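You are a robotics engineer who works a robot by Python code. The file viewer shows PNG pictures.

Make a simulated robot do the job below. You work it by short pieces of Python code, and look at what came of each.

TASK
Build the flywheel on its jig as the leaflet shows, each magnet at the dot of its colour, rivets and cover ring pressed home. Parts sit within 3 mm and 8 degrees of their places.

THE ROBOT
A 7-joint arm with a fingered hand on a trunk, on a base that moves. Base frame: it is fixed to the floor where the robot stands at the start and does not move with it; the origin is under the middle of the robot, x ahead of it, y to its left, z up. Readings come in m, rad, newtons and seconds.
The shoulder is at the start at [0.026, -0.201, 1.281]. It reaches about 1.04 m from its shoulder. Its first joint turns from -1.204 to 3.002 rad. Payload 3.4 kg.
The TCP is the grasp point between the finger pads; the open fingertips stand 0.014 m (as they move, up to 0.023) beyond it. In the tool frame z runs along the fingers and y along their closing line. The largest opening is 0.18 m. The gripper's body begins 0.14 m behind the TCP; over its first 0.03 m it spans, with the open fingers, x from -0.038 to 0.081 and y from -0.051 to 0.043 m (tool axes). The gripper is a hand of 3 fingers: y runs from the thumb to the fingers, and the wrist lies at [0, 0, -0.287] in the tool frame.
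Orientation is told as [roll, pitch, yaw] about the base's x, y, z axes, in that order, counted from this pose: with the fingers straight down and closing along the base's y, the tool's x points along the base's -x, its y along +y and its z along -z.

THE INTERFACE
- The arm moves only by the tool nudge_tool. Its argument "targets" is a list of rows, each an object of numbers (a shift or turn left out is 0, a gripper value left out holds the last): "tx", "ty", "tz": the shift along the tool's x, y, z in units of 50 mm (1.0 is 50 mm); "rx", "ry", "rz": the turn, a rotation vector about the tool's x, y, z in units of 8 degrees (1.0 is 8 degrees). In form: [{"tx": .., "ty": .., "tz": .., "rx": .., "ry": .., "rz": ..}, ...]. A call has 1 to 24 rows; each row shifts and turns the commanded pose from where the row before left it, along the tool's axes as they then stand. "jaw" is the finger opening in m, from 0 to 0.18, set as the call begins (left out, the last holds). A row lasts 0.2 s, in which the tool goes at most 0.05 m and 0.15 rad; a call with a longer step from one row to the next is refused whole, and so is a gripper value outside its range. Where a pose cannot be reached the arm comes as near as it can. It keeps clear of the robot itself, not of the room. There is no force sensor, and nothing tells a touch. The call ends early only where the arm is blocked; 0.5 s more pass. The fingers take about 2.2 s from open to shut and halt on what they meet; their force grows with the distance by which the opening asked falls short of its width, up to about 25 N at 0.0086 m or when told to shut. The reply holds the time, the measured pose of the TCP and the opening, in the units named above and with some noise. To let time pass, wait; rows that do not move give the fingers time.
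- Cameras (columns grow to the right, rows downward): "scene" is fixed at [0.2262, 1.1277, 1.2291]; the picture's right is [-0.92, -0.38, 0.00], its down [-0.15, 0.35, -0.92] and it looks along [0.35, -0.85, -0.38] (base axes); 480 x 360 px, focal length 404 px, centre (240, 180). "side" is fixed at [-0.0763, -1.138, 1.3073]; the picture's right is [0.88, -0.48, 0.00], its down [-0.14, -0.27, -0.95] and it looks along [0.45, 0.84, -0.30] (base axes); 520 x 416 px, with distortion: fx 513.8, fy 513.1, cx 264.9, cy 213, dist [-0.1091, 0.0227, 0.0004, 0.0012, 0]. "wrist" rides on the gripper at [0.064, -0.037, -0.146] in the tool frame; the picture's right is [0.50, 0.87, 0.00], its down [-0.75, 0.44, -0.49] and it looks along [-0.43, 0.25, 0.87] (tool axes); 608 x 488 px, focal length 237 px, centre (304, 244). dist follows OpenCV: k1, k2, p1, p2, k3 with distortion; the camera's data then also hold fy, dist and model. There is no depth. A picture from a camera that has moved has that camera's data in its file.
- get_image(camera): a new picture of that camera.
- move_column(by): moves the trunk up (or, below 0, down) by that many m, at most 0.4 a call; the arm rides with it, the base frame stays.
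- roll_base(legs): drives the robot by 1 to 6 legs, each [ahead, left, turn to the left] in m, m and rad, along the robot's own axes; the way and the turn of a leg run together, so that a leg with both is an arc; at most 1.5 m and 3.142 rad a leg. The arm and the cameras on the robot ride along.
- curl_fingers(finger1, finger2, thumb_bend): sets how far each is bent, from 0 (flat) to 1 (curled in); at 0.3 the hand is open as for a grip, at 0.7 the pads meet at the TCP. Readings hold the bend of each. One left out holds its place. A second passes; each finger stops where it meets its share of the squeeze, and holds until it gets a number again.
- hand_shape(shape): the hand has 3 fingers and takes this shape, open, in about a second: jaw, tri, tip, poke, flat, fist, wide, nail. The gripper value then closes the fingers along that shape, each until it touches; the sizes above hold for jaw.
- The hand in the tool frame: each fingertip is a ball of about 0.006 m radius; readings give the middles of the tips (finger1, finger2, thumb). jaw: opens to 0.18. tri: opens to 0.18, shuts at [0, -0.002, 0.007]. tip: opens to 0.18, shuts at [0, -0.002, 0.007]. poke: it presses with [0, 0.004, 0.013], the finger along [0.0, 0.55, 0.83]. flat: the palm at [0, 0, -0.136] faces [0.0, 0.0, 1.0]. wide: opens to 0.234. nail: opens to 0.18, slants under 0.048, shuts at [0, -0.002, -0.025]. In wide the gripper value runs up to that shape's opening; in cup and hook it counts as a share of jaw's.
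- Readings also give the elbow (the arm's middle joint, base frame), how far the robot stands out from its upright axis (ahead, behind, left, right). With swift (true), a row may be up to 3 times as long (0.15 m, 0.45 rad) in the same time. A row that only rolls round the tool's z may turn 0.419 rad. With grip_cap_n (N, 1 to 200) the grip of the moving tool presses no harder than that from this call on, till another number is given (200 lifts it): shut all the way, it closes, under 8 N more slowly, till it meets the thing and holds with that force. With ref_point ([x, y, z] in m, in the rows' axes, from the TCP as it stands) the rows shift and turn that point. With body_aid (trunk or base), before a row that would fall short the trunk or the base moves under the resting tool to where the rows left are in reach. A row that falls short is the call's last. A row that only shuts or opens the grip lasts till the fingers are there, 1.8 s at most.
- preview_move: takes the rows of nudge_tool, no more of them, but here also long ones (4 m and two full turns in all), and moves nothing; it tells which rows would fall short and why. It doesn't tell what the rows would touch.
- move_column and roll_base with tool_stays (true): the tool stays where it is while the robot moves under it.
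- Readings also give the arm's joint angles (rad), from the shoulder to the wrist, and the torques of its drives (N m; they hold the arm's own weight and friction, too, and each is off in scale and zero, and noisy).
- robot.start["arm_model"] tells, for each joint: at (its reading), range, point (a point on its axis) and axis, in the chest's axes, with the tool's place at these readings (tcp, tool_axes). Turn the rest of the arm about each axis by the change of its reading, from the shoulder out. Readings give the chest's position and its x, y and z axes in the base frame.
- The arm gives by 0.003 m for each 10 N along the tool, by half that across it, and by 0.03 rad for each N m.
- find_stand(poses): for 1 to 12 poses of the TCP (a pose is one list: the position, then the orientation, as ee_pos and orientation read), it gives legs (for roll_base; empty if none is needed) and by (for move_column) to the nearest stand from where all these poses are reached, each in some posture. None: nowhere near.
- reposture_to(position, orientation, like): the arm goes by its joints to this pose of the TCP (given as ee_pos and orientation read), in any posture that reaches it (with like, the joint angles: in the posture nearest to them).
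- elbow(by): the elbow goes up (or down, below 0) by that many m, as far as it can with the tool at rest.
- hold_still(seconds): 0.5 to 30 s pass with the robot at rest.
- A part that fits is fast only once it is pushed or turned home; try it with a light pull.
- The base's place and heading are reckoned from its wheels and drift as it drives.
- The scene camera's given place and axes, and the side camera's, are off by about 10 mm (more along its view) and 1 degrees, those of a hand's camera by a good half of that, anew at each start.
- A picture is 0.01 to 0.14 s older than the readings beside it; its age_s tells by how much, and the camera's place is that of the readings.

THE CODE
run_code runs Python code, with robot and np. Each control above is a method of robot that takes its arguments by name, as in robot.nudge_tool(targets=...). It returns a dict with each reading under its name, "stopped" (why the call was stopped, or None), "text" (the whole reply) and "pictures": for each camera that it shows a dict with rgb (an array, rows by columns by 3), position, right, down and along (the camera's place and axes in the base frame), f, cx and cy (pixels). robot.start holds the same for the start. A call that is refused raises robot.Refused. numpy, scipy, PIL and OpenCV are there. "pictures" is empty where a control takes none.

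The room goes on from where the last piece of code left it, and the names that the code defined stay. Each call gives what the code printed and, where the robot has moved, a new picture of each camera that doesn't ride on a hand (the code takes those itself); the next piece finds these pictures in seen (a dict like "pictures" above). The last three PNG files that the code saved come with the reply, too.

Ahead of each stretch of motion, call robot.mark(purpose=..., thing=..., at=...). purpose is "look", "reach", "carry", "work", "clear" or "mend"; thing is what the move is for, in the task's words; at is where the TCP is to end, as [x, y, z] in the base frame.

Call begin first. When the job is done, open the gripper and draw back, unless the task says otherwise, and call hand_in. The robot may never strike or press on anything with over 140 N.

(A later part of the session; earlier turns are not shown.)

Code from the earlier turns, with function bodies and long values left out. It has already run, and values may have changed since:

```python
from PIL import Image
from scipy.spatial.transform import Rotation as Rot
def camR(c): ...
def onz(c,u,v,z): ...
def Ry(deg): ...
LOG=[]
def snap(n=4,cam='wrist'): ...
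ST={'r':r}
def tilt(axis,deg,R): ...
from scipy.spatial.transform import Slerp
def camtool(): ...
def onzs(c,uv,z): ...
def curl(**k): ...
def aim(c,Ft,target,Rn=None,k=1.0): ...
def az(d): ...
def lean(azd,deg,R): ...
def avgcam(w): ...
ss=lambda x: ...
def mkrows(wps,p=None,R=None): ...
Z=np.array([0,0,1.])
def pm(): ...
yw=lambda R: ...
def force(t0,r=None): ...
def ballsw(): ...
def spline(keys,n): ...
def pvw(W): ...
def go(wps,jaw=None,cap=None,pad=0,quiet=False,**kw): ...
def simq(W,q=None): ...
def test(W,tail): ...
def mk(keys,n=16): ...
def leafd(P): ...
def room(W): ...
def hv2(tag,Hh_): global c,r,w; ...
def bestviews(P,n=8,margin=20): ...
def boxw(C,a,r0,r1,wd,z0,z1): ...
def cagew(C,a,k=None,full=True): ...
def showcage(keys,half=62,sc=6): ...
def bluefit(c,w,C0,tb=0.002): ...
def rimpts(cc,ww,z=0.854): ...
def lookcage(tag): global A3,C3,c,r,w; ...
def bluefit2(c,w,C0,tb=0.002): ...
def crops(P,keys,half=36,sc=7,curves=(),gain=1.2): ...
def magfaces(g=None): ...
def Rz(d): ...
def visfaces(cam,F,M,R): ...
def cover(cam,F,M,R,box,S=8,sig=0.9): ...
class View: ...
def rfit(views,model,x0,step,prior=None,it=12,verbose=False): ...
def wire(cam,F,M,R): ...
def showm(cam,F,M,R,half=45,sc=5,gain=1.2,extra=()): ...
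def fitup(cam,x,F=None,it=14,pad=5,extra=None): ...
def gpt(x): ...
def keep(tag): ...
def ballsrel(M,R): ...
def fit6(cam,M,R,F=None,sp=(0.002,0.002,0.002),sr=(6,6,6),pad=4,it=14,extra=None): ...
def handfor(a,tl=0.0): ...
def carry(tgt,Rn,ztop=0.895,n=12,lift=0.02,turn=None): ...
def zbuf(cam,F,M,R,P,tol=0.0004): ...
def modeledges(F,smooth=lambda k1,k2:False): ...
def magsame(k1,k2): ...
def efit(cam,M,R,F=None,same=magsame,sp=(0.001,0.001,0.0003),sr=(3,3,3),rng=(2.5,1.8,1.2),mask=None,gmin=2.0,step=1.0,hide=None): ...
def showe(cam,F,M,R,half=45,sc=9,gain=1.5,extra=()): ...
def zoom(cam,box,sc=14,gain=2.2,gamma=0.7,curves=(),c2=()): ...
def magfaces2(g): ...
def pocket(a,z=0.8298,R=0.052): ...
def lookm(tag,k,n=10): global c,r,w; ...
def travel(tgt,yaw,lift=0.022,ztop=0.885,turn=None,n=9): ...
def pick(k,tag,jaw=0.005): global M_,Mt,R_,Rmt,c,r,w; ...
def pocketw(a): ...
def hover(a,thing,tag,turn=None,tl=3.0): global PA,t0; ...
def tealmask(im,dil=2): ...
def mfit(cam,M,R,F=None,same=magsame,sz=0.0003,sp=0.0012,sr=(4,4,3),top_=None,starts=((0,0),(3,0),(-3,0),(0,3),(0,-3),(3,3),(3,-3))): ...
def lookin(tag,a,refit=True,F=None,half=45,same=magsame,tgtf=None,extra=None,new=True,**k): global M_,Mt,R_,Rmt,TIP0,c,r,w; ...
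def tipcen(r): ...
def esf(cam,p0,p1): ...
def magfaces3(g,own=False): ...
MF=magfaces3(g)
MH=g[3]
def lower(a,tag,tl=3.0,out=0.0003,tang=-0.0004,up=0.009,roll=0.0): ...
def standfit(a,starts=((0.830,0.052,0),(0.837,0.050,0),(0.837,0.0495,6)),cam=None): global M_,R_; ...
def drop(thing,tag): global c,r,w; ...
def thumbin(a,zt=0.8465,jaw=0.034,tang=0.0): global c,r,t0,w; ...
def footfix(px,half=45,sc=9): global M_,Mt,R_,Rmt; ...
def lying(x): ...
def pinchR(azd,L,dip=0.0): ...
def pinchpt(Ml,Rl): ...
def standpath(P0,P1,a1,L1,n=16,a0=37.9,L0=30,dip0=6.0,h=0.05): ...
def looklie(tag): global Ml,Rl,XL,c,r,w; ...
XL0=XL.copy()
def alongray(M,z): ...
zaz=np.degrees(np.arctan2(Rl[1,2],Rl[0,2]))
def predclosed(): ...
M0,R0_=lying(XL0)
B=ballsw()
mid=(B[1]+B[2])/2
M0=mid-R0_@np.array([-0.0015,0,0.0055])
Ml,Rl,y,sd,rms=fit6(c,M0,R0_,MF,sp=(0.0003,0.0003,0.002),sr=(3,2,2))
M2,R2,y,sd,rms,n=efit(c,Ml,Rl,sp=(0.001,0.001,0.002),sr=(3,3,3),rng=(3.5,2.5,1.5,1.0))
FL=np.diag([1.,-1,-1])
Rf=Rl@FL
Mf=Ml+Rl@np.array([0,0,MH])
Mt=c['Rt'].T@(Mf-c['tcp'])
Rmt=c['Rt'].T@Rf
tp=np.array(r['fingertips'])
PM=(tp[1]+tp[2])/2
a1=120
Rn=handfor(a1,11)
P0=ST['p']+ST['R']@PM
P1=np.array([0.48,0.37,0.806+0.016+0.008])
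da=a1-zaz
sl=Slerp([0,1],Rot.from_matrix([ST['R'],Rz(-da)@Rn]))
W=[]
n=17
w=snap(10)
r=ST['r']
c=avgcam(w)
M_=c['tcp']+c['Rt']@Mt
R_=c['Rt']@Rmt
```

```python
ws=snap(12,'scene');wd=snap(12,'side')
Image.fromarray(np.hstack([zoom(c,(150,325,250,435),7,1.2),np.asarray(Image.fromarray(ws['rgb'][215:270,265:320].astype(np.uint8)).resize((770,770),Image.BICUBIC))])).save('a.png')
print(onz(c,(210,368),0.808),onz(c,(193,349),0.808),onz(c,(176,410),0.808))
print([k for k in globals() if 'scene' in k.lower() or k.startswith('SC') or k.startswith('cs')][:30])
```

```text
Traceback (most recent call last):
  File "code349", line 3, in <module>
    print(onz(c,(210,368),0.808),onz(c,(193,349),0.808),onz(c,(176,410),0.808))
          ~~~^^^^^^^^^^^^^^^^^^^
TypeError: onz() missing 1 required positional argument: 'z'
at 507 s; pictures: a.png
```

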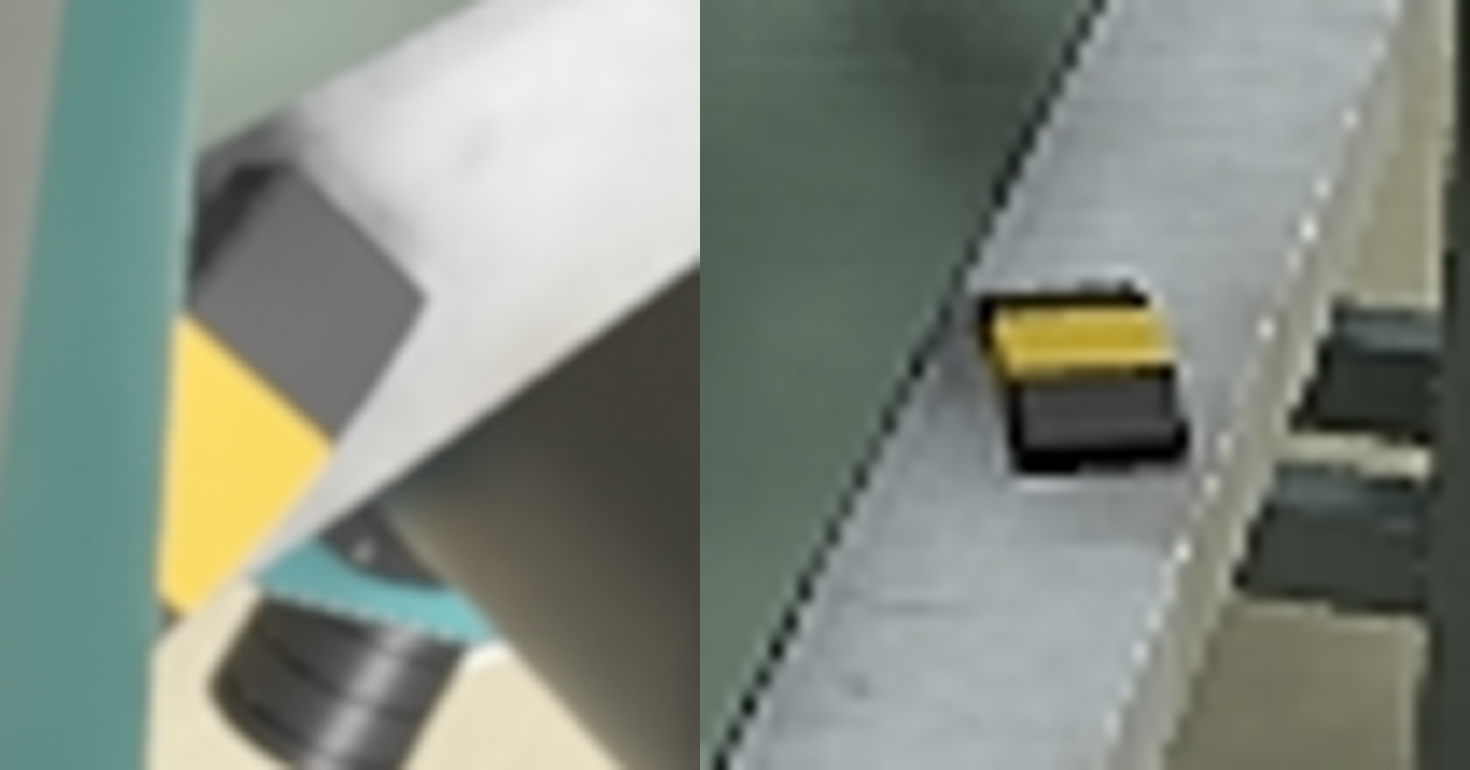

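```python
print(onzs(c,np.array([[150+425/7,325+300/7],[150+283/7,325+163/7],[150+333/7,325+445/7],[150+190/7,325+615/7]]),0.809))
best=None
for a_ in (-60,-70):
  for p_ in ((0.405,0.455),(0.408,0.451)):
    x=np.array([p_[0],p_[1],0.8071,a_,0,0.])
    for rep in range(2):
        vs=[View(c,MF,*lying(x),pad=7)]
        g=lambda y:[y[0],y[1],0.8075,y[2],0,0]
        y,sd,rms=rfit(vs,lambda y:[(MF,*lying(g(y)))],x[[0,1,3]],[0.0004]*2+[1.2],it=12);x=np.array(g(y))
    print(np.round(x,4),rms)
    if best is None or rms<best[0]:best=(rms,x)
XL=best[1];Image.fromarray(showm(c,MF,*lying(XL),55,7)).save('a.png')
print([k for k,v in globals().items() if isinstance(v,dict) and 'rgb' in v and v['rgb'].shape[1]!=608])
for L in LOG[-8:]: print(L['time'] if 'time' in L else L.keys(),L['fingertips'],L['bend'])
```

```text
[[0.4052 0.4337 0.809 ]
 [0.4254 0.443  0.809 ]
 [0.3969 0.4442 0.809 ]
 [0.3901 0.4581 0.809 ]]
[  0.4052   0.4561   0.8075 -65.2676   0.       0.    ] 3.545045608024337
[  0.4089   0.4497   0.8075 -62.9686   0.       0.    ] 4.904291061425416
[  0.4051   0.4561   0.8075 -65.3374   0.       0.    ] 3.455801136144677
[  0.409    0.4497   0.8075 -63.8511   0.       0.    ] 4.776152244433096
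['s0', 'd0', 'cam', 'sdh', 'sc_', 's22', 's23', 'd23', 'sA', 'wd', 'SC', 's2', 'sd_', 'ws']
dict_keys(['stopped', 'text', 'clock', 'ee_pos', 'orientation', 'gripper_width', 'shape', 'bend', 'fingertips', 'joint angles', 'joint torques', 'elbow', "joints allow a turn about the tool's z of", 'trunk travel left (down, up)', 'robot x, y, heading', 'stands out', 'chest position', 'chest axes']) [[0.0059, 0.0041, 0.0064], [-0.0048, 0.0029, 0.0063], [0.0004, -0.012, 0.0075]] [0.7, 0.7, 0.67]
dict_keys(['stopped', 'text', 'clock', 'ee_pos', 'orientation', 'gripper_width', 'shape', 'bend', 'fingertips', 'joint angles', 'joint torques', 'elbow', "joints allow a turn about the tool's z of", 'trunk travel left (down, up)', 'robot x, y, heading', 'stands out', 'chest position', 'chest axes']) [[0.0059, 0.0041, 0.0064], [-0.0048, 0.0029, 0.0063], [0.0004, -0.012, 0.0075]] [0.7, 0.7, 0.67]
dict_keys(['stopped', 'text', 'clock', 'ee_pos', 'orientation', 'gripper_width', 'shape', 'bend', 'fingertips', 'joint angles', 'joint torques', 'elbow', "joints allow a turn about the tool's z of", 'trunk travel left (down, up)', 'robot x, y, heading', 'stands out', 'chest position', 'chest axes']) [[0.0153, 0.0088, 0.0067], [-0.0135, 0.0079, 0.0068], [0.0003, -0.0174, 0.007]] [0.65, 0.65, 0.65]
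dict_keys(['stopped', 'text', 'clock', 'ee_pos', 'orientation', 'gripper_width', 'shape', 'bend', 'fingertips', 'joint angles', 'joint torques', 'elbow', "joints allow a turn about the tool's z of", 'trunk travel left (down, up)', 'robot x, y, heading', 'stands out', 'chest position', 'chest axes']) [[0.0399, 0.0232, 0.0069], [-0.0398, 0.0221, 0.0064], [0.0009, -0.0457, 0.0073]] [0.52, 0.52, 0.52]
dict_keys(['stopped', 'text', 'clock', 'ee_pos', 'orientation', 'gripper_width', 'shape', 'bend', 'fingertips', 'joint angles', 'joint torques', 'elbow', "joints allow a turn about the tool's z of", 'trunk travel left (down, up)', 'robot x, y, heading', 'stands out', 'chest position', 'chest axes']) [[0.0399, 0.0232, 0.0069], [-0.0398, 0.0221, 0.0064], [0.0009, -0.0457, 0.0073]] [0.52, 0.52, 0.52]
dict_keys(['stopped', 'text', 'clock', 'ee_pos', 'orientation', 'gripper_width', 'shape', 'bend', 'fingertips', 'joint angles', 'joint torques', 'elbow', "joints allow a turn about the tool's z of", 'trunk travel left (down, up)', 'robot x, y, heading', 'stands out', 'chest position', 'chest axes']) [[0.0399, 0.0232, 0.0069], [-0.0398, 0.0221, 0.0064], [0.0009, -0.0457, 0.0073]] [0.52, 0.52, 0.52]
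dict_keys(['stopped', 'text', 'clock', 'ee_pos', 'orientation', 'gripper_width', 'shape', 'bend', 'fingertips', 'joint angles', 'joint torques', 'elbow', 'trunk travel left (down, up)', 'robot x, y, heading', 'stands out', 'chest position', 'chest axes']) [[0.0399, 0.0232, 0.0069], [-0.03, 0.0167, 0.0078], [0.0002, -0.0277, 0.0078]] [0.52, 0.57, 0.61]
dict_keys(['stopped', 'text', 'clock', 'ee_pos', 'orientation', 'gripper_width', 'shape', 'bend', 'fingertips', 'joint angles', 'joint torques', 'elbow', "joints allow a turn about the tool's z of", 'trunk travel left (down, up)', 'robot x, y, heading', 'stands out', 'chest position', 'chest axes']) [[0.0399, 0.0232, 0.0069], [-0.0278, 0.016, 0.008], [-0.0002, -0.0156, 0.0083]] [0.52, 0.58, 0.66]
at 507 s; pictures: a.png
```

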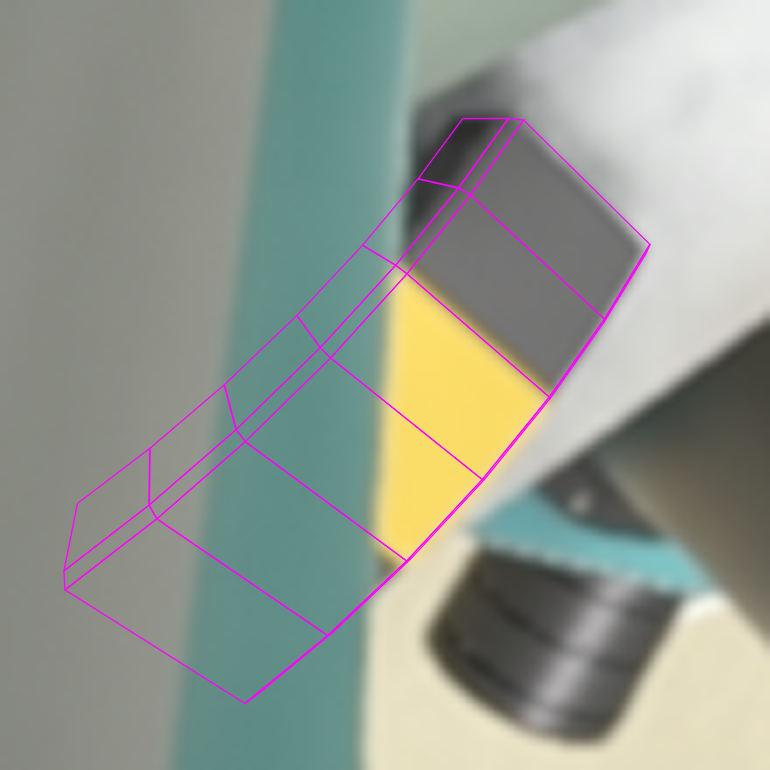

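```python
ct_=camtool()
def inplane(uv,azd):
    d=camR(ct_)@np.array([(uv[0]-ct_['cx'])/ct_['f'],(uv[1]-ct_['cy'])/ct_['f'],1]);n=np.array([-np.sin(np.radians(azd)),np.cos(np.radians(azd)),0]);o=ct_['position']
    p=o+d*(-(o@n)/(d@n));return round(np.hypot(p[0],p[1]),4),round(p[2],4)
print('f1 r46 knuckle',inplane((488,240),30),'mid',inplane((411,197),30),'tip',inplane((375,195),30))
print('thumb r16',inplane((163,248),270),'thumb r46',inplane((103,238),270))
rr=0.0314;PM=np.array([0,rr/2,0.0075])
def pairR(a,L):  # a: azimuth from thumb to pair; L>0 leans toward the thumb
    return lean(a+180,L,Ry(a+270))
aL=XL[3]+90;print(aL)
PP=np.r_[XL[:2]-az(aL)[:2]*0.0055,0.8076];Rg=pairR(aL,30);tg=PP-Rg@PM
def rollpath(P0,P1,a0,a1,L0,L1,n=11):
    W=[]
    for s in np.linspace(0,1,n+1)[1:]:
        v=0.85*s+0.15*ss(s);th=np.radians((L0-L1)*v);u=ss(np.clip((s-0.1)/0.9,0,1));p=P0+(P1-P0)*u
        p[2]=P0[2]+(P1[2]-P0[2])*np.sin(min(1,s/0.6)*np.pi/2);Rn=pairR(a0+(a1-a0)*ss(s),L0+(L1-L0)*v);W.append((p-Rn@PM,Rn))
    return W
print(yw(ST['R']),yw(Rg))
sl=Slerp([0,1],Rot.from_matrix([ST['R'],Rg]))
Wa=spline([(0,ST['p'],150,120,51.7),(0.5,np.array([0.44,0.41,0.875]),225,160,25),(1,tg+Z*0.02,aL+270,aL+180,30)],20)
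print(np.degrees(Rot.from_matrix(ST['R'].T@lean(120,51.7,Ry(150))).magnitude()))
for a1 in (25,0,-30):
    W=Wa+[(tg,Rg)]+rollpath(PP,np.array([0.465,0.40,0.831]),aL,a1,30,-50);print(a1,pvw(W),room(W),simq(W)[[19,-1]].round(2))
```

```text
f1 r46 knuckle (np.float64(0.0728), np.float64(-0.0738)) mid (np.float64(0.0672), np.float64(-0.0207)) tip (np.float64(0.0533), np.float64(0.0039))
thumb r16 (np.float64(0.06), np.float64(-0.0686)) thumb r46 (np.float64(0.076), np.float64(-0.0756))
24.66257449365459
139.47507718238728 294.6625744936546
5.958618803492292
25 (40, 'every row is in reach\n') leaf 0.261 low 0.914 [[ 1.64  0.32 -2.06  2.16 -2.02  1.52 -0.12]
 [ 1.2   0.61 -1.72  1.18 -1.09  1.71 -2.36]]
0 (43, 'every row is in reach\n') leaf 0.209 low 0.914 [[ 1.64  0.32 -2.06  2.16 -2.02  1.52 -0.12]
 [ 1.02  0.82 -1.5   1.35 -1.06  1.51 -2.08]]
-30 (47, 'every row is in reach\n') leaf 0.227 low 0.914 [[ 1.64  0.32 -2.06  2.16 -2.02  1.52 -0.12]
 [ 0.67  1.05 -1.17  1.62 -1.08  1.17 -1.75]]
at 507 s; pictures: scene, side
```

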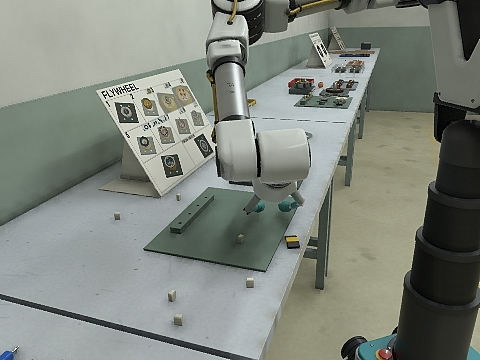

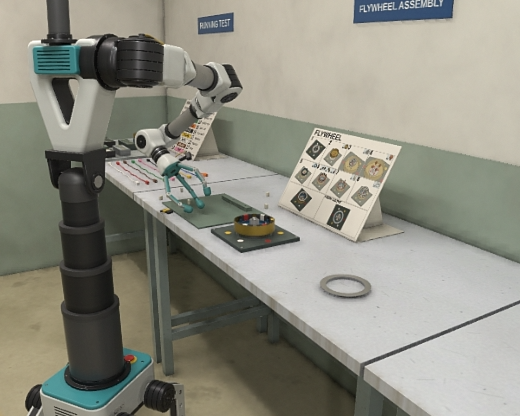

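```python
def swing(R):
    up=-R[:,2];L=np.degrees(np.arccos(up[2]));a=np.degrees(np.arctan2(up[1],up[0]));return yw(lean(a,-L,R)),a,L
y0,a0,L0=swing(ST['R']);print(y0,a0,L0)
Wa=spline([(0,ST['p'],y0,a0,L0),(0.55,np.array([0.42,0.42,0.872]),y0+(aL+270-y0)*0.6,170,28),(1,tg+Z*0.018,aL+270,aL+180,30)],17)
def ballpath(W,r_):
    T=np.array([[r_*np.cos(np.radians(a_)),r_*np.sin(np.radians(a_)),0.007] for a_ in (30,150,270)]);return np.array([p+T@R_.T for p,R_ in mkrows(W)[1]])
B=ballpath(Wa,0.040);m=B[:,:,0]>0.372;print(len(B),'lowest over bench',B[:,:,2][m].min(),'spacer',np.linalg.norm(B-[0.497,0.50,0.82],axis=2).min());print(B[-5:,2].round(3),pvw(Wa))
assert B[:,:,2][m].min()>0.824
robot.mark(purpose='mend',thing='yellow magnet',at=list(tg))
go(Wa,jaw=0.068,cap=8)
XL0=XL.copy()
def looklie(tag,z=0.8075):
    global w,c,r,XL,Ml,Rl
    w=snap(10);r=ST['r'];c=avgcam(w);keep(tag);y=XL[:4].copy();g=lambda y:[*y,0,0]
    for rep in range(2):
        vs=[View(c,MF,*lying(g(y)),pad=7-2*rep)]
        y,sd,rms=rfit(vs,lambda y:[(MF,*lying(g(y)))],y,[0.0004]*3+[1.2],it=12)
    XL=np.array(g(y));Ml,Rl=lying(XL);print(XL.round(4),round(rms,1),'balls',ballsrel(Ml,Rl).tolist(),ballsw()[:,2].round(4))
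    Image.fromarray(showm(c,MF,Ml,Rl,70,7)).save('a.png')
looklie(215)
```

```text
151.54106684382893 114.12439249999451 51.734553764813846
27 lowest over bench 0.8265399121287906 spacer 0.08802766018187669
[[0.365 0.437 0.829]
 [0.361 0.436 0.82 ]
 [0.359 0.435 0.812]
 [0.357 0.434 0.804]
 [0.356 0.434 0.798]] (27, 'every row is in reach\n')
t 513.5 pos [0.3822 0.4463 0.8254] err mm [-2.2 -0.2  1.2] rot err deg [0.27 0.1  0.13] w 0.0674 q [ 1.73 -0.02 -2.28  2.22 -2.21  1.39 -0.45] stopped None
[  0.4016   0.4559   0.8093 -63.2807   0.       0.    ] 7.5 balls [[18.6, -33.9, 12.8], [17.4, 35.3, 11.4], [-11.0, -1.1, -40.5]] [0.8288 0.8277 0.7993]
at 513 s; pictures: scene, side, a.png
```

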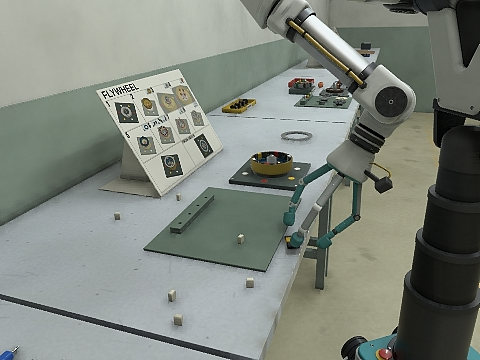

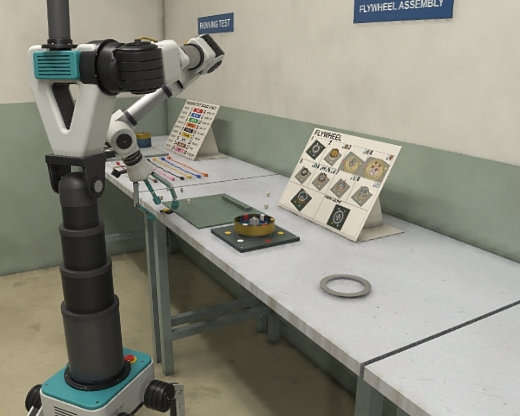

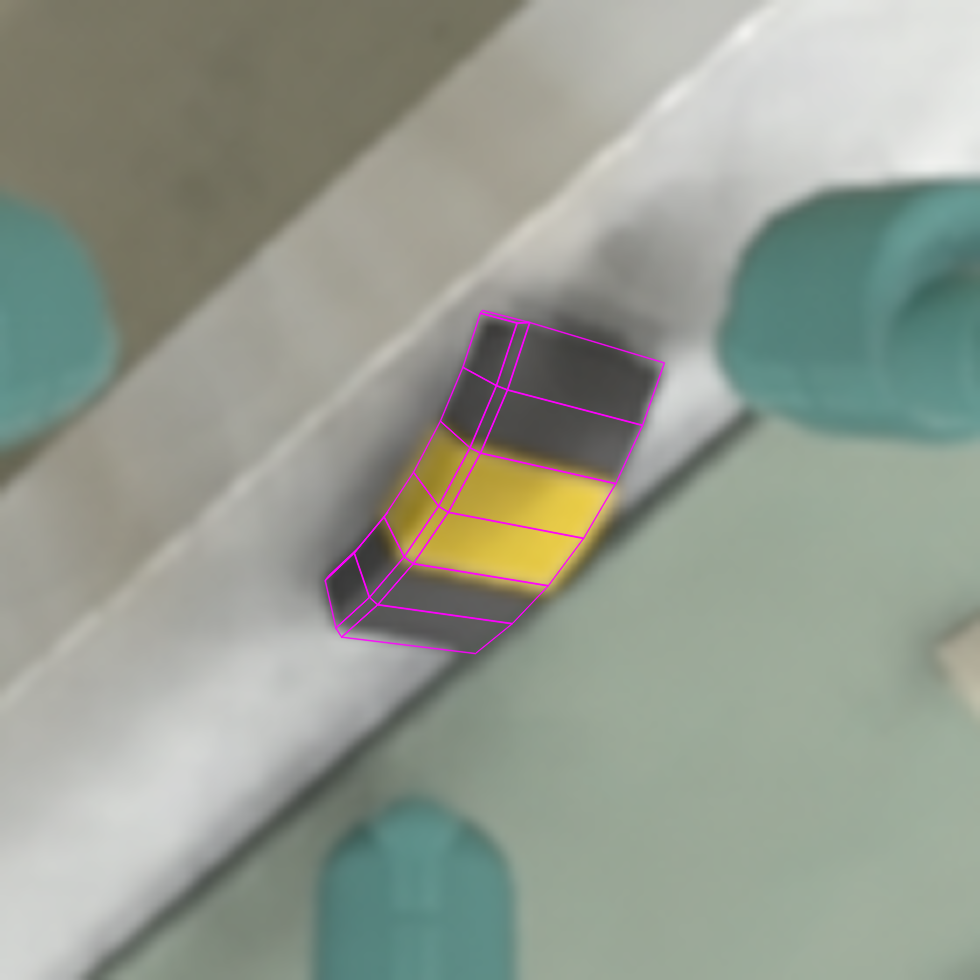

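```python
def onray(x,z):
    p=np.array(x[:3]);d=p-c['position'];return p+d*(z-p[2])/d[2]
Pc=onray(XL,0.8075);aL=XL[3]+90-1;PP=np.r_[Pc[:2]-az(aL)[:2]*0.0058,0.8072];Rg=pairR(aL,30)
Rg=tilt(az(aL),0.0,Rg);t1=aim(c,PM,PP,Rg,k=1.0);print(Pc,t1-ST['p'])
go([(ST['p']+(t1-ST['p'])*[1,1,0.6],Rg),(t1,None)]);t0=ST['r']['joint torques']
looklie(216);Pc=onray(XL,0.8075)
def closedat(): 
    tp=np.array(r['fingertips']);out=[]
    for t in tp[:2]:
        t=t.copy();t[:2]*=rr/np.hypot(*t[:2]);t[2]+=0.0005;out.append(c['tcp']+c['Rt']@t)
    return np.array(out)
Q=closedat();print(((Q-Pc)@Rz(XL[3]+90)*1000).round(1),Q[:,2].round(4))
```

```text
[0.4036 0.4558 0.8075] [-0.0007 -0.0008 -0.0189]
t 514.3 pos [0.382  0.445  0.8048] err mm [-1.7 -0.8 -0.6] rot err deg [0.19 0.13 0.17] w 0.0674 q [ 1.69 -0.03 -2.32  2.2  -2.26  1.38 -0.45] stopped None
[  0.4029   0.4553   0.8074 -64.0355   0.       0.    ] 7.1 balls [[0.7, -34.4, 9.7], [-0.7, 34.7, 10.8], [-28.9, 0.1, -42.5]] [0.8091 0.8077 0.7795]
[[ -4.8  26.7  -1.1]
 [ -3.7 -27.4  -2.4]] [0.8064 0.8051]
at 514 s; pictures: scene, side, a.png
```

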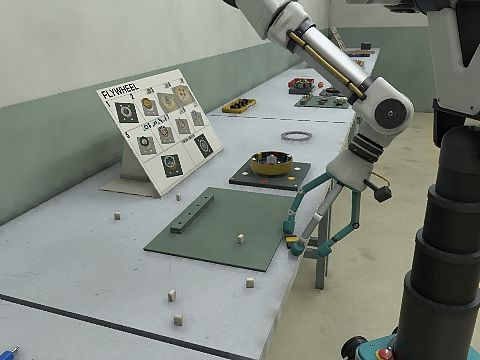

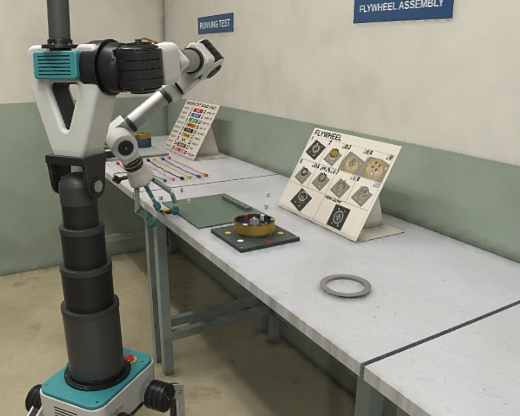

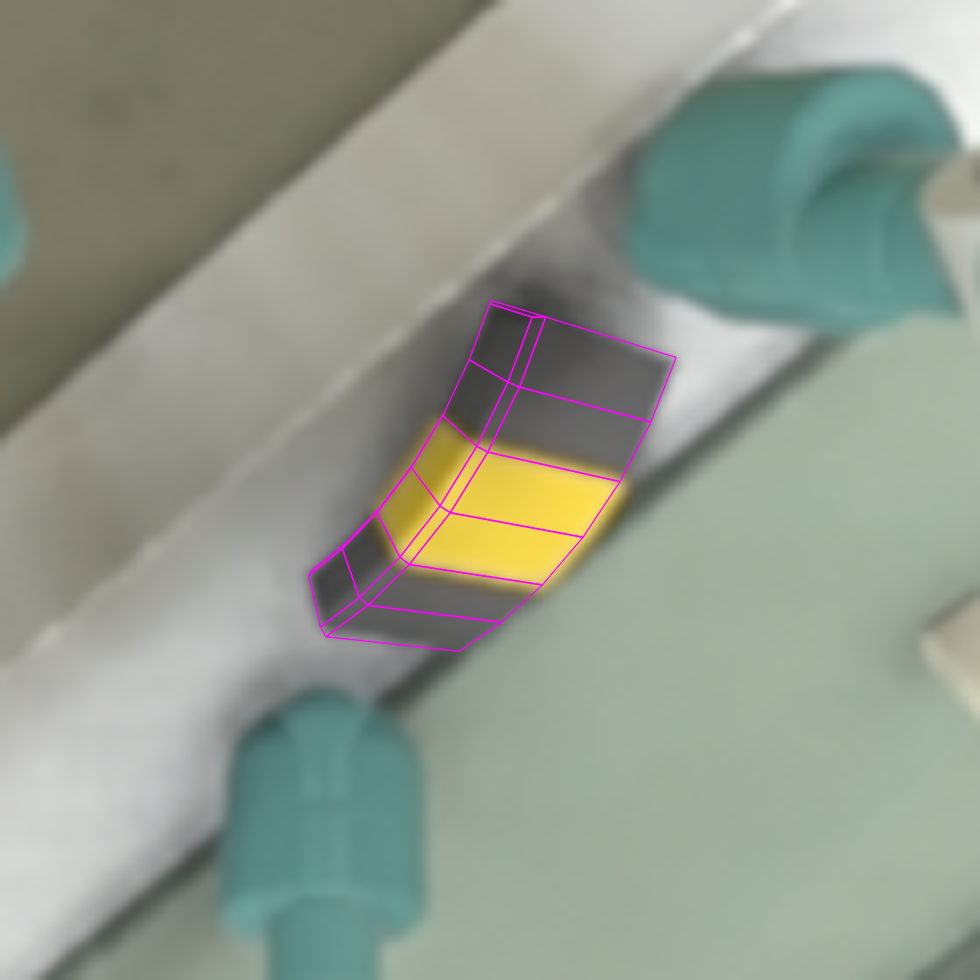

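```python
Rn=tilt(az(aL),-1.1,ST['R']);A=ST['p']+ST['R']@PM+Z*0.0019-az(aL)*0.0012
print((Rn@np.array([0.027,0.0157,0.0075])-ST['R']@np.array([0.027,0.0157,0.0075]))[2],(Rn@np.array([-0.027,0.0157,0.0075])-ST['R']@np.array([-0.027,0.0157,0.0075]))[2])
assert (Rn@np.array([-0.027,0,0])-ST['R']@np.array([-0.027,0,0]))[2]>0
go([(A-Rn@PM,Rn)]);t0=ST['r']['joint torques']
looklie(217);Pc=onray(XL,0.8074);Q=closedat();print(((Q-Pc)@Rz(XL[3]+90)*1000).round(1),Q[:,2].round(4))
```

```text
-0.0005185806197547203 0.0005180812698285212
t 515.2 pos [0.3826 0.4458 0.8077] err mm [-0.   0.6  0.4] rot err deg [ 0.27 -0.15  0.17] w 0.0674 q [ 1.69 -0.04 -2.31  2.19 -2.24  1.39 -0.47] stopped None
[  0.4032   0.4563   0.8076 -64.3877   0.       0.    ] 6.4 balls [[2.2, -34.6, 9.6], [2.3, 34.6, 11.1], [-26.8, 1.0, -42.3]] [0.8108 0.8109 0.7817]
[[ -5.2  26.9   0.8]
 [ -3.8 -27.2   0.7]] [0.8082 0.8081]
at 515 s; pictures: scene, side, a.png
```

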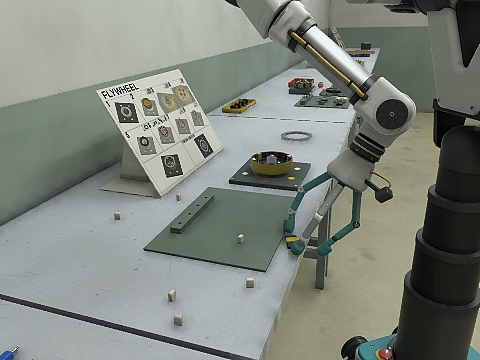

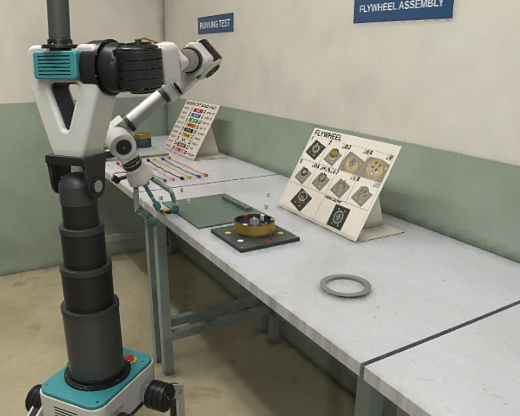

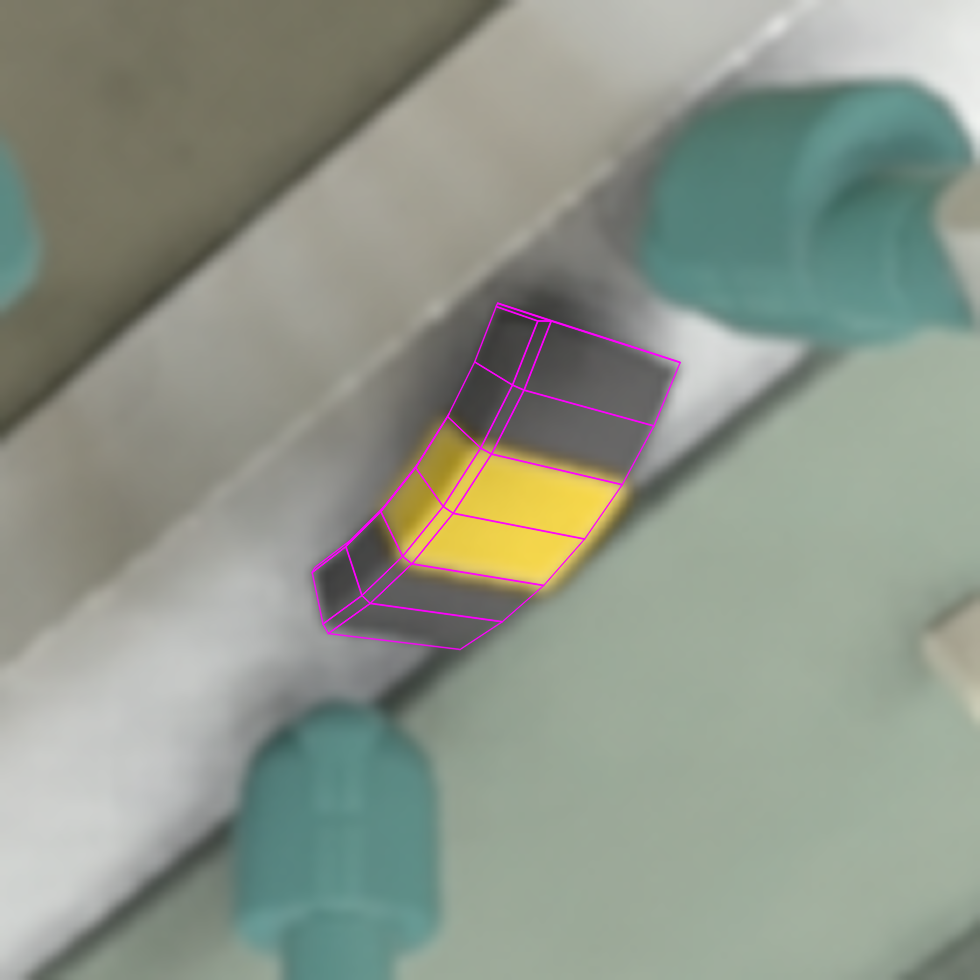

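```python
go([(ST['p']-Z*0.0011-az(aL)*0.0005,None)])
curl(finger1=0.63,finger2=0.63)
w=snap(10);r=ST['r'];c=avgcam(w);keep(218);tp=np.array(r['fingertips']);print('apart',np.linalg.norm(tp[0]-tp[1]),ballsw()[:,2],force(t0).round(1))
M0,R0_=lying(XL);B=ballsw();mid=(B[0]+B[1])/2;M0=M0+R0_[:,1]*((mid-M0)@R0_[:,1])
Ml,Rl,y,sd,rms=fit6(c,M0,R0_,MF,sp=(0.0003,0.001,0.002),sr=(3,2,2));print((y[:3]*1000).round(1),y[3:].round(1),round(rms,1));print(ballsrel(Ml,Rl).tolist())
Image.fromarray(showm(c,MF,Ml,Rl,70,7)).save('a.png')
```

```text
t 515.9 pos [0.3809 0.4451 0.8071] err mm [-1.3  0.1  0.9] rot err deg [ 0.27 -0.15  0.17] w 0.0674 q [ 1.69 -0.05 -2.31  2.18 -2.24  1.39 -0.46] stopped None
t 517.2 pos [0.3807 0.4439 0.8068] err mm [-1.5 -1.1  0.6] rot err deg [ 0.17 -0.2   0.17] w 0.0472 q [ 1.69 -0.05 -2.31  2.19 -2.24  1.39 -0.46] stopped None
tips [[0.0279, 0.0147, 0.0087], [-0.0237, 0.0127, 0.008], [0.0002, -0.0397, 0.0064]] [0.59, 0.61, 0.55]
apart 0.05164348942509598 [0.8058 0.8063 0.7809] [ 0.3 -0.6  3.2]
[ 0.7 -0.6 -2.6] [-1.8  2.7 -3.2] 5.5
[[-1.8, -25.1, 5.5], [-4.2, 26.5, 5.2], [-26.2, 3.4, -42.8]]
at 517 s; pictures: scene, side, a.png
```

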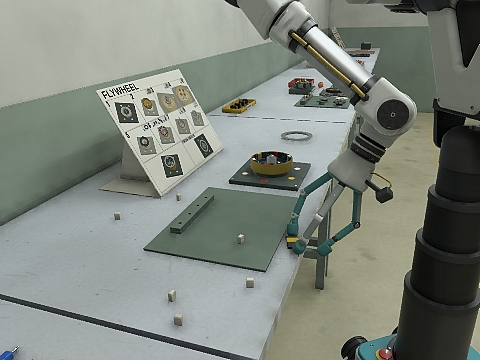

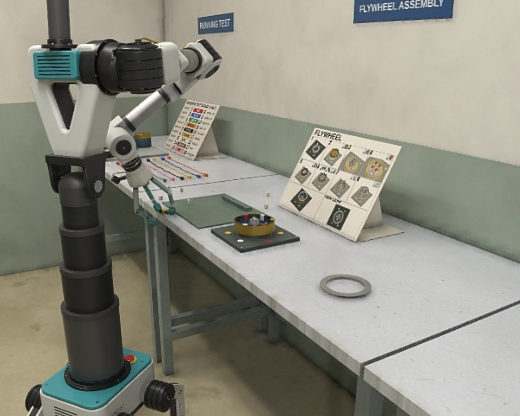

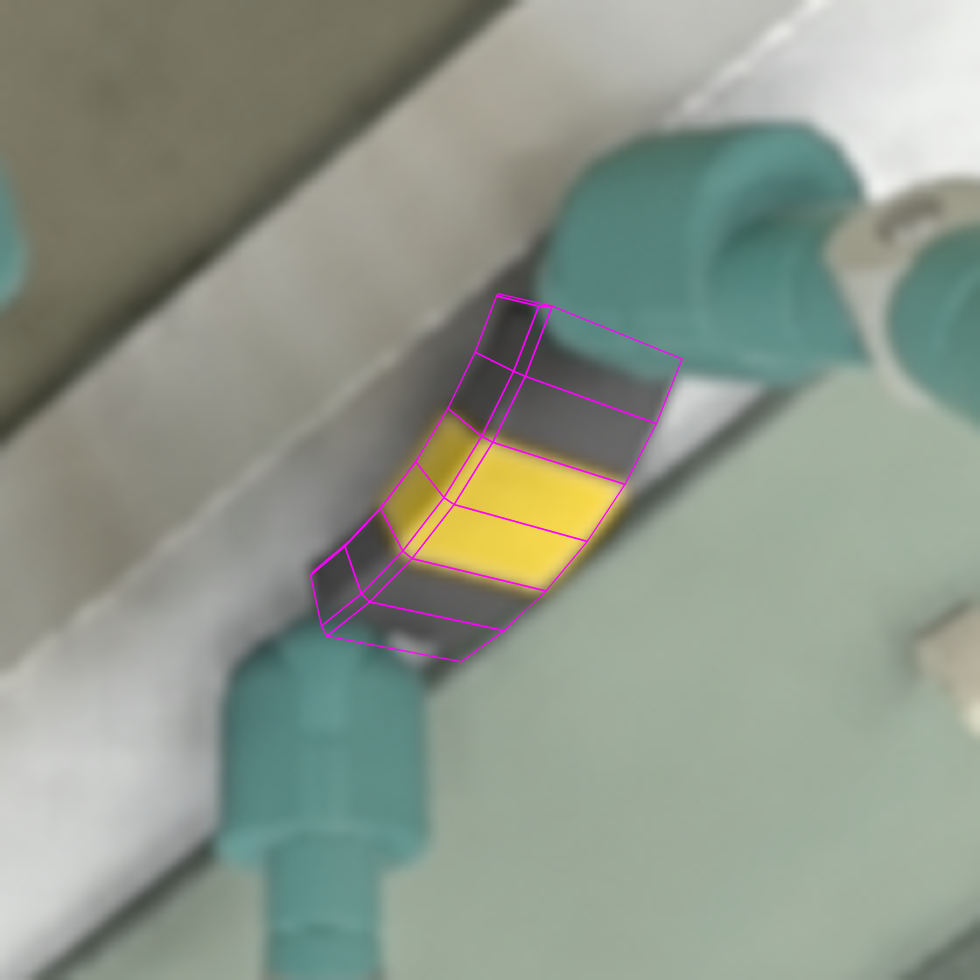

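```python
tp=np.array(r['fingertips']);PM=(tp[0]+tp[1])/2;R1_=ST['R'].copy();P0=ST['p']+ST['R']@PM
Mt=c['Rt'].T@(Ml-c['tcp']);Rmt=c['Rt'].T@Rl
axr=az(aL+90)
def rolled(deg,turn=0): return Rz(turn)@tilt(axr,deg,R1_)
print(swing(rolled(10)))
robot.mark(purpose='carry',thing='yellow magnet',at=[0.46,0.40,0.835])
go([(P0+Z*0.005-rolled(4)@PM,rolled(4)),(P0+Z*0.012+az(0)*0.003-rolled(12)@PM,rolled(12))])
def inhand(tag):
    global w,c,r,M_,R_,Mt,Rmt
    w=snap(10);r=ST['r'];c=avgcam(w);keep(tag);tp=np.array(r['fingertips']);print(tp.tolist(),'apart',np.linalg.norm(tp[0]-tp[1]).round(4))
    M0=c['tcp']+c['Rt']@Mt;R0_=c['Rt']@Rmt
    M_,R_,y,sd,rms=fit6(c,M0,R0_,MF,sp=(0.002,0.001,0.002),sr=(3,8,3));print((y[:3]*1000).round(1),y[3:].round(1),round(rms,1),ballsrel(M_,R_).tolist(),'z axis',R_[:,2].round(2))
    Image.fromarray(np.hstack([showm(c,MF,M0,R0_,55,7),showm(c,MF,M_,R_,55,7)])).save('a.png')
inhand(219)
```

```text
(np.float64(296.10128993700476), np.float64(-157.06345736795686), np.float64(20.026313336272217))
t 518.2 pos [0.3853 0.4449 0.8216] err mm [-0.3 -0.3  0.1] rot err deg [-0.12  0.08  0.16] w 0.0445 q [ 1.8   0.12 -2.29  2.15 -2.05  1.12 -0.73] stopped None
[[0.0235, 0.0138, 0.0081], [-0.0176, 0.0111, 0.0074], [0.0002, -0.0397, 0.0064]] apart 0.0412
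[-1.4 -2.1 -0.5] [-23.7 -22.9  17. ] 9.5 [[-9.1, -13.8, -0.5], [3.2, 23.1, 12.9], [-36.7, 33.0, -21.9]] z axis [ 0.84 -0.02 -0.55]
at 518 s; pictures: scene, side, a.png
```

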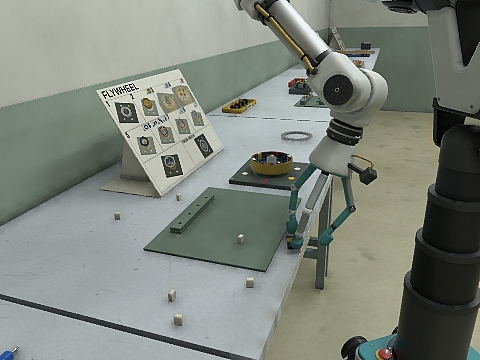

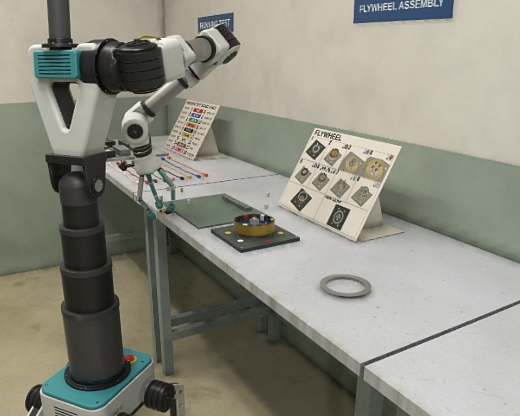

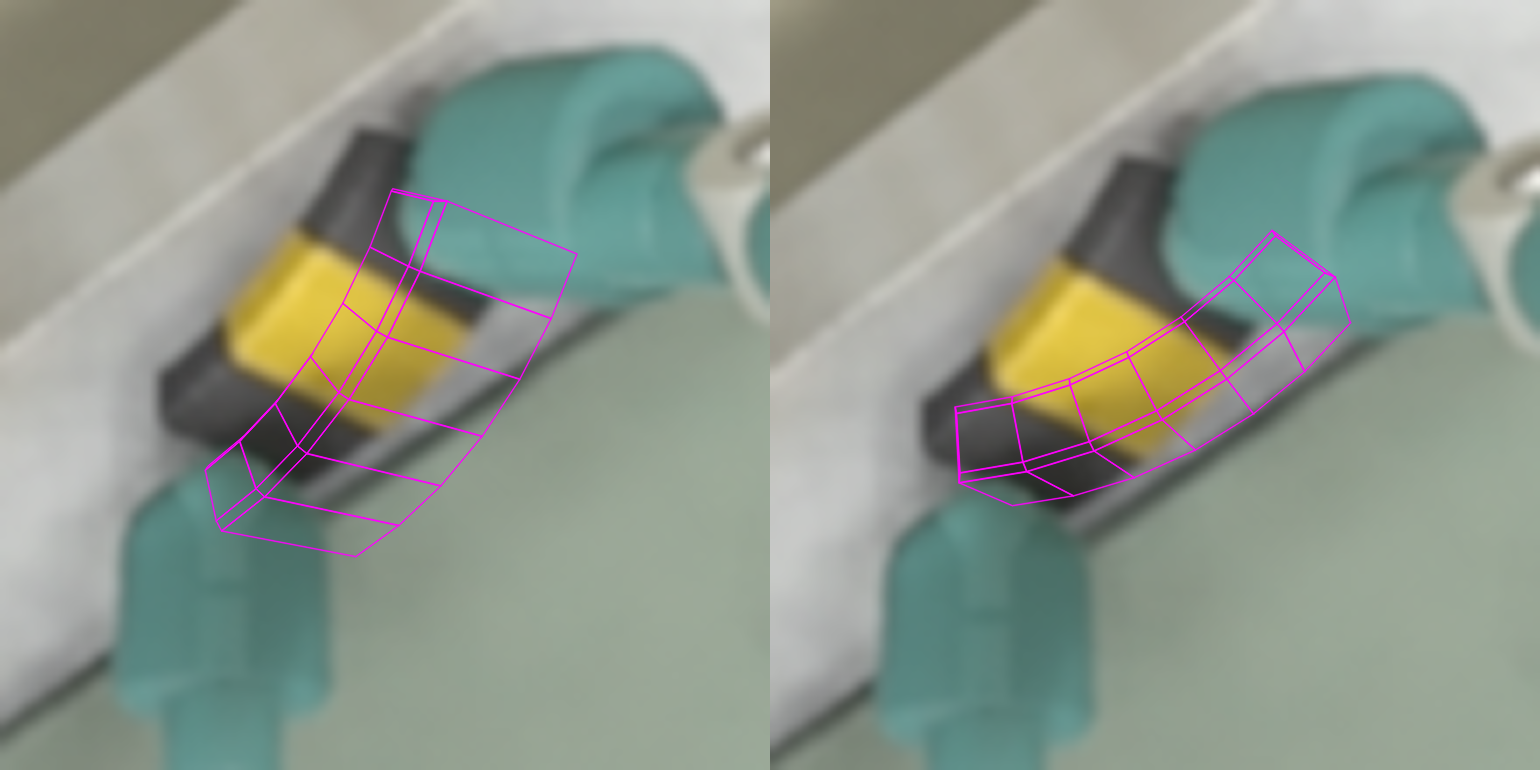

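```python
ws=snap(12,'scene');res=[]
for th in (0,20,40):
  for dz in (0,-0.006):
    M0,R0_=lying(XL);piv=M0+R0_@np.array([-0.0076,0,MH]);Rr=tilt(R0_[:,1],-th,np.eye(3));
    if (Rr@R0_)[2,2]>0: Rr=Rr.T
    M0=piv+Rr@(M0-piv)+R0_[:,2]*dz;R0_=Rr@R0_
    M_,R_,y,sd,rms=fit6(c,M0,R0_,MF,sp=(0.003,0.003,0.004),sr=(6,12,6),pad=6);res.append((rms,M_,R_));print(th,dz,round(rms,1),M_.round(4),R_[:,2].round(2),R_[:,1].round(2),ballsrel(M_,R_).tolist())
res.sort(key=lambda t:t[0]);_,M_,R_=res[0]
for sy in (-1,1):
  for zz in (0,MH): print(sy,zz,(M_+R_@np.array([-0.0076,sy*0.0181,zz])).round(4))
print(ballsw())
Image.fromarray(np.hstack([showm(c,MF,M_,R_,55,7),np.asarray(Image.fromarray(ws['rgb'][215:270,265:320].astype(np.uint8)).resize((770,770),Image.BICUBIC))])).save('a.png')
```

```text
0 0 8.4 [0.3906 0.4529 0.8099] [ 0.94  0.35 -0.02] [ 0.35 -0.94 -0.01] [[8.0, -19.9, 5.8], [8.8, 21.3, 7.2], [-7.3, 8.9, -42.6]]
0 -0.006 9.0 [0.395  0.4508 0.8012] [0.92 0.39 0.1 ] [ 0.38 -0.92  0.09] [[18.1, -21.7, 5.3], [15.2, 19.4, 4.9], [6.8, 3.8, -45.9]]
20 0 8.3 [0.3923 0.4534 0.8111] [ 0.93  0.25 -0.26] [ 0.29 -0.95  0.12] [[9.6, -19.2, 0.6], [6.5, 21.6, 5.3], [-20.2, 10.2, -40.1]]
20 -0.006 8.7 [0.3926 0.4529 0.8095] [ 0.94  0.28 -0.18] [ 0.3  -0.95  0.1 ] [[10.8, -19.8, 1.4], [7.9, 21.2, 5.1], [-14.7, 9.4, -42.3]]
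40 0 7.0 [0.4073 0.4572 0.8174] [ 0.44  0.77 -0.45] [ 0.73 -0.6  -0.31] [[-5.6, -23.2, 4.6], [-4.6, 11.0, -18.3], [-44.7, -18.6, -38.5]]
40 -0.006 9.7 [0.4029 0.4537 0.8148] [ 0.24  0.81 -0.53] [ 0.78 -0.48 -0.39] [[0.8, -21.4, 11.4], [-2.1, 9.0, -16.3], [-44.8, -22.6, -25.0]]
-1 0 [0.3901 0.4666 0.8167]
-1 0.022048857204069156 [0.3998 0.4837 0.8067]
1 0 [0.4166 0.4448 0.8053]
1 0.022048857204069156 [0.4264 0.4619 0.7953]
[[0.3894 0.4736 0.8178]
 [0.4049 0.4355 0.8184]
 [0.3535 0.4299 0.8034]]
at 518 s; pictures: a.png
```

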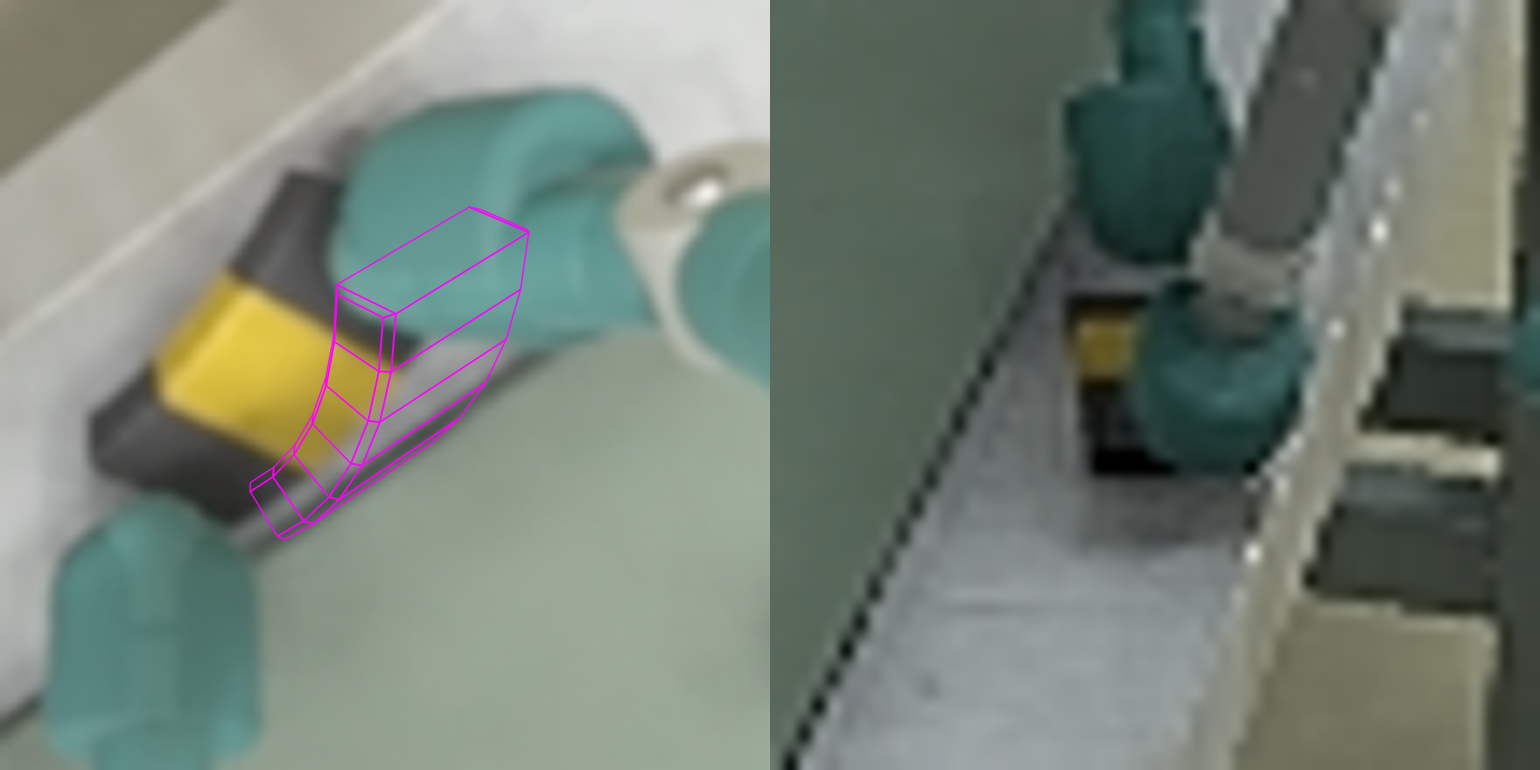

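```python
best=None
for p_ in ((0.4005,0.4545),(0.398,0.454),(0.402,0.453)):
    y=np.array([p_[0],p_[1],-66.]);g=lambda y:[y[0],y[1],0.8074,y[2],0,0]
    for rep in range(2):
        vs=[View(c,MF,*lying(g(y)),pad=7-2*rep)]
        y,sd,rms=rfit(vs,lambda y:[(MF,*lying(g(y)))],y,[0.0004]*2+[1.2],it=12)
    print(y.round(4),rms)
    if best is None or rms<best[0]:best=(rms,np.array(g(y)))
XL=best[1];Ml,Rl=lying(XL);print(ballsrel(Ml,Rl).tolist())
Image.fromarray(np.hstack([showm(c,MF,Ml,Rl,45,9,2.0),zoom(c218,(270,170,360,260),9,2.0)])).save('a.png')
w2=snap(3);print(np.abs(w2['rgb']-w['rgb'])[150:260,250:360].mean())
```

```text
[  0.4002   0.4562 -64.8402] 9.278702089587938
[  0.3987   0.4556 -69.12  ] 9.638209134789378
[  0.4003   0.4563 -64.5308] 9.125202382050057
[[9.4, -20.4, 8.7], [10.0, 20.7, 6.3], [-5.0, 3.7, -42.5]]
4.8985715
at 518 s; pictures: a.png
```

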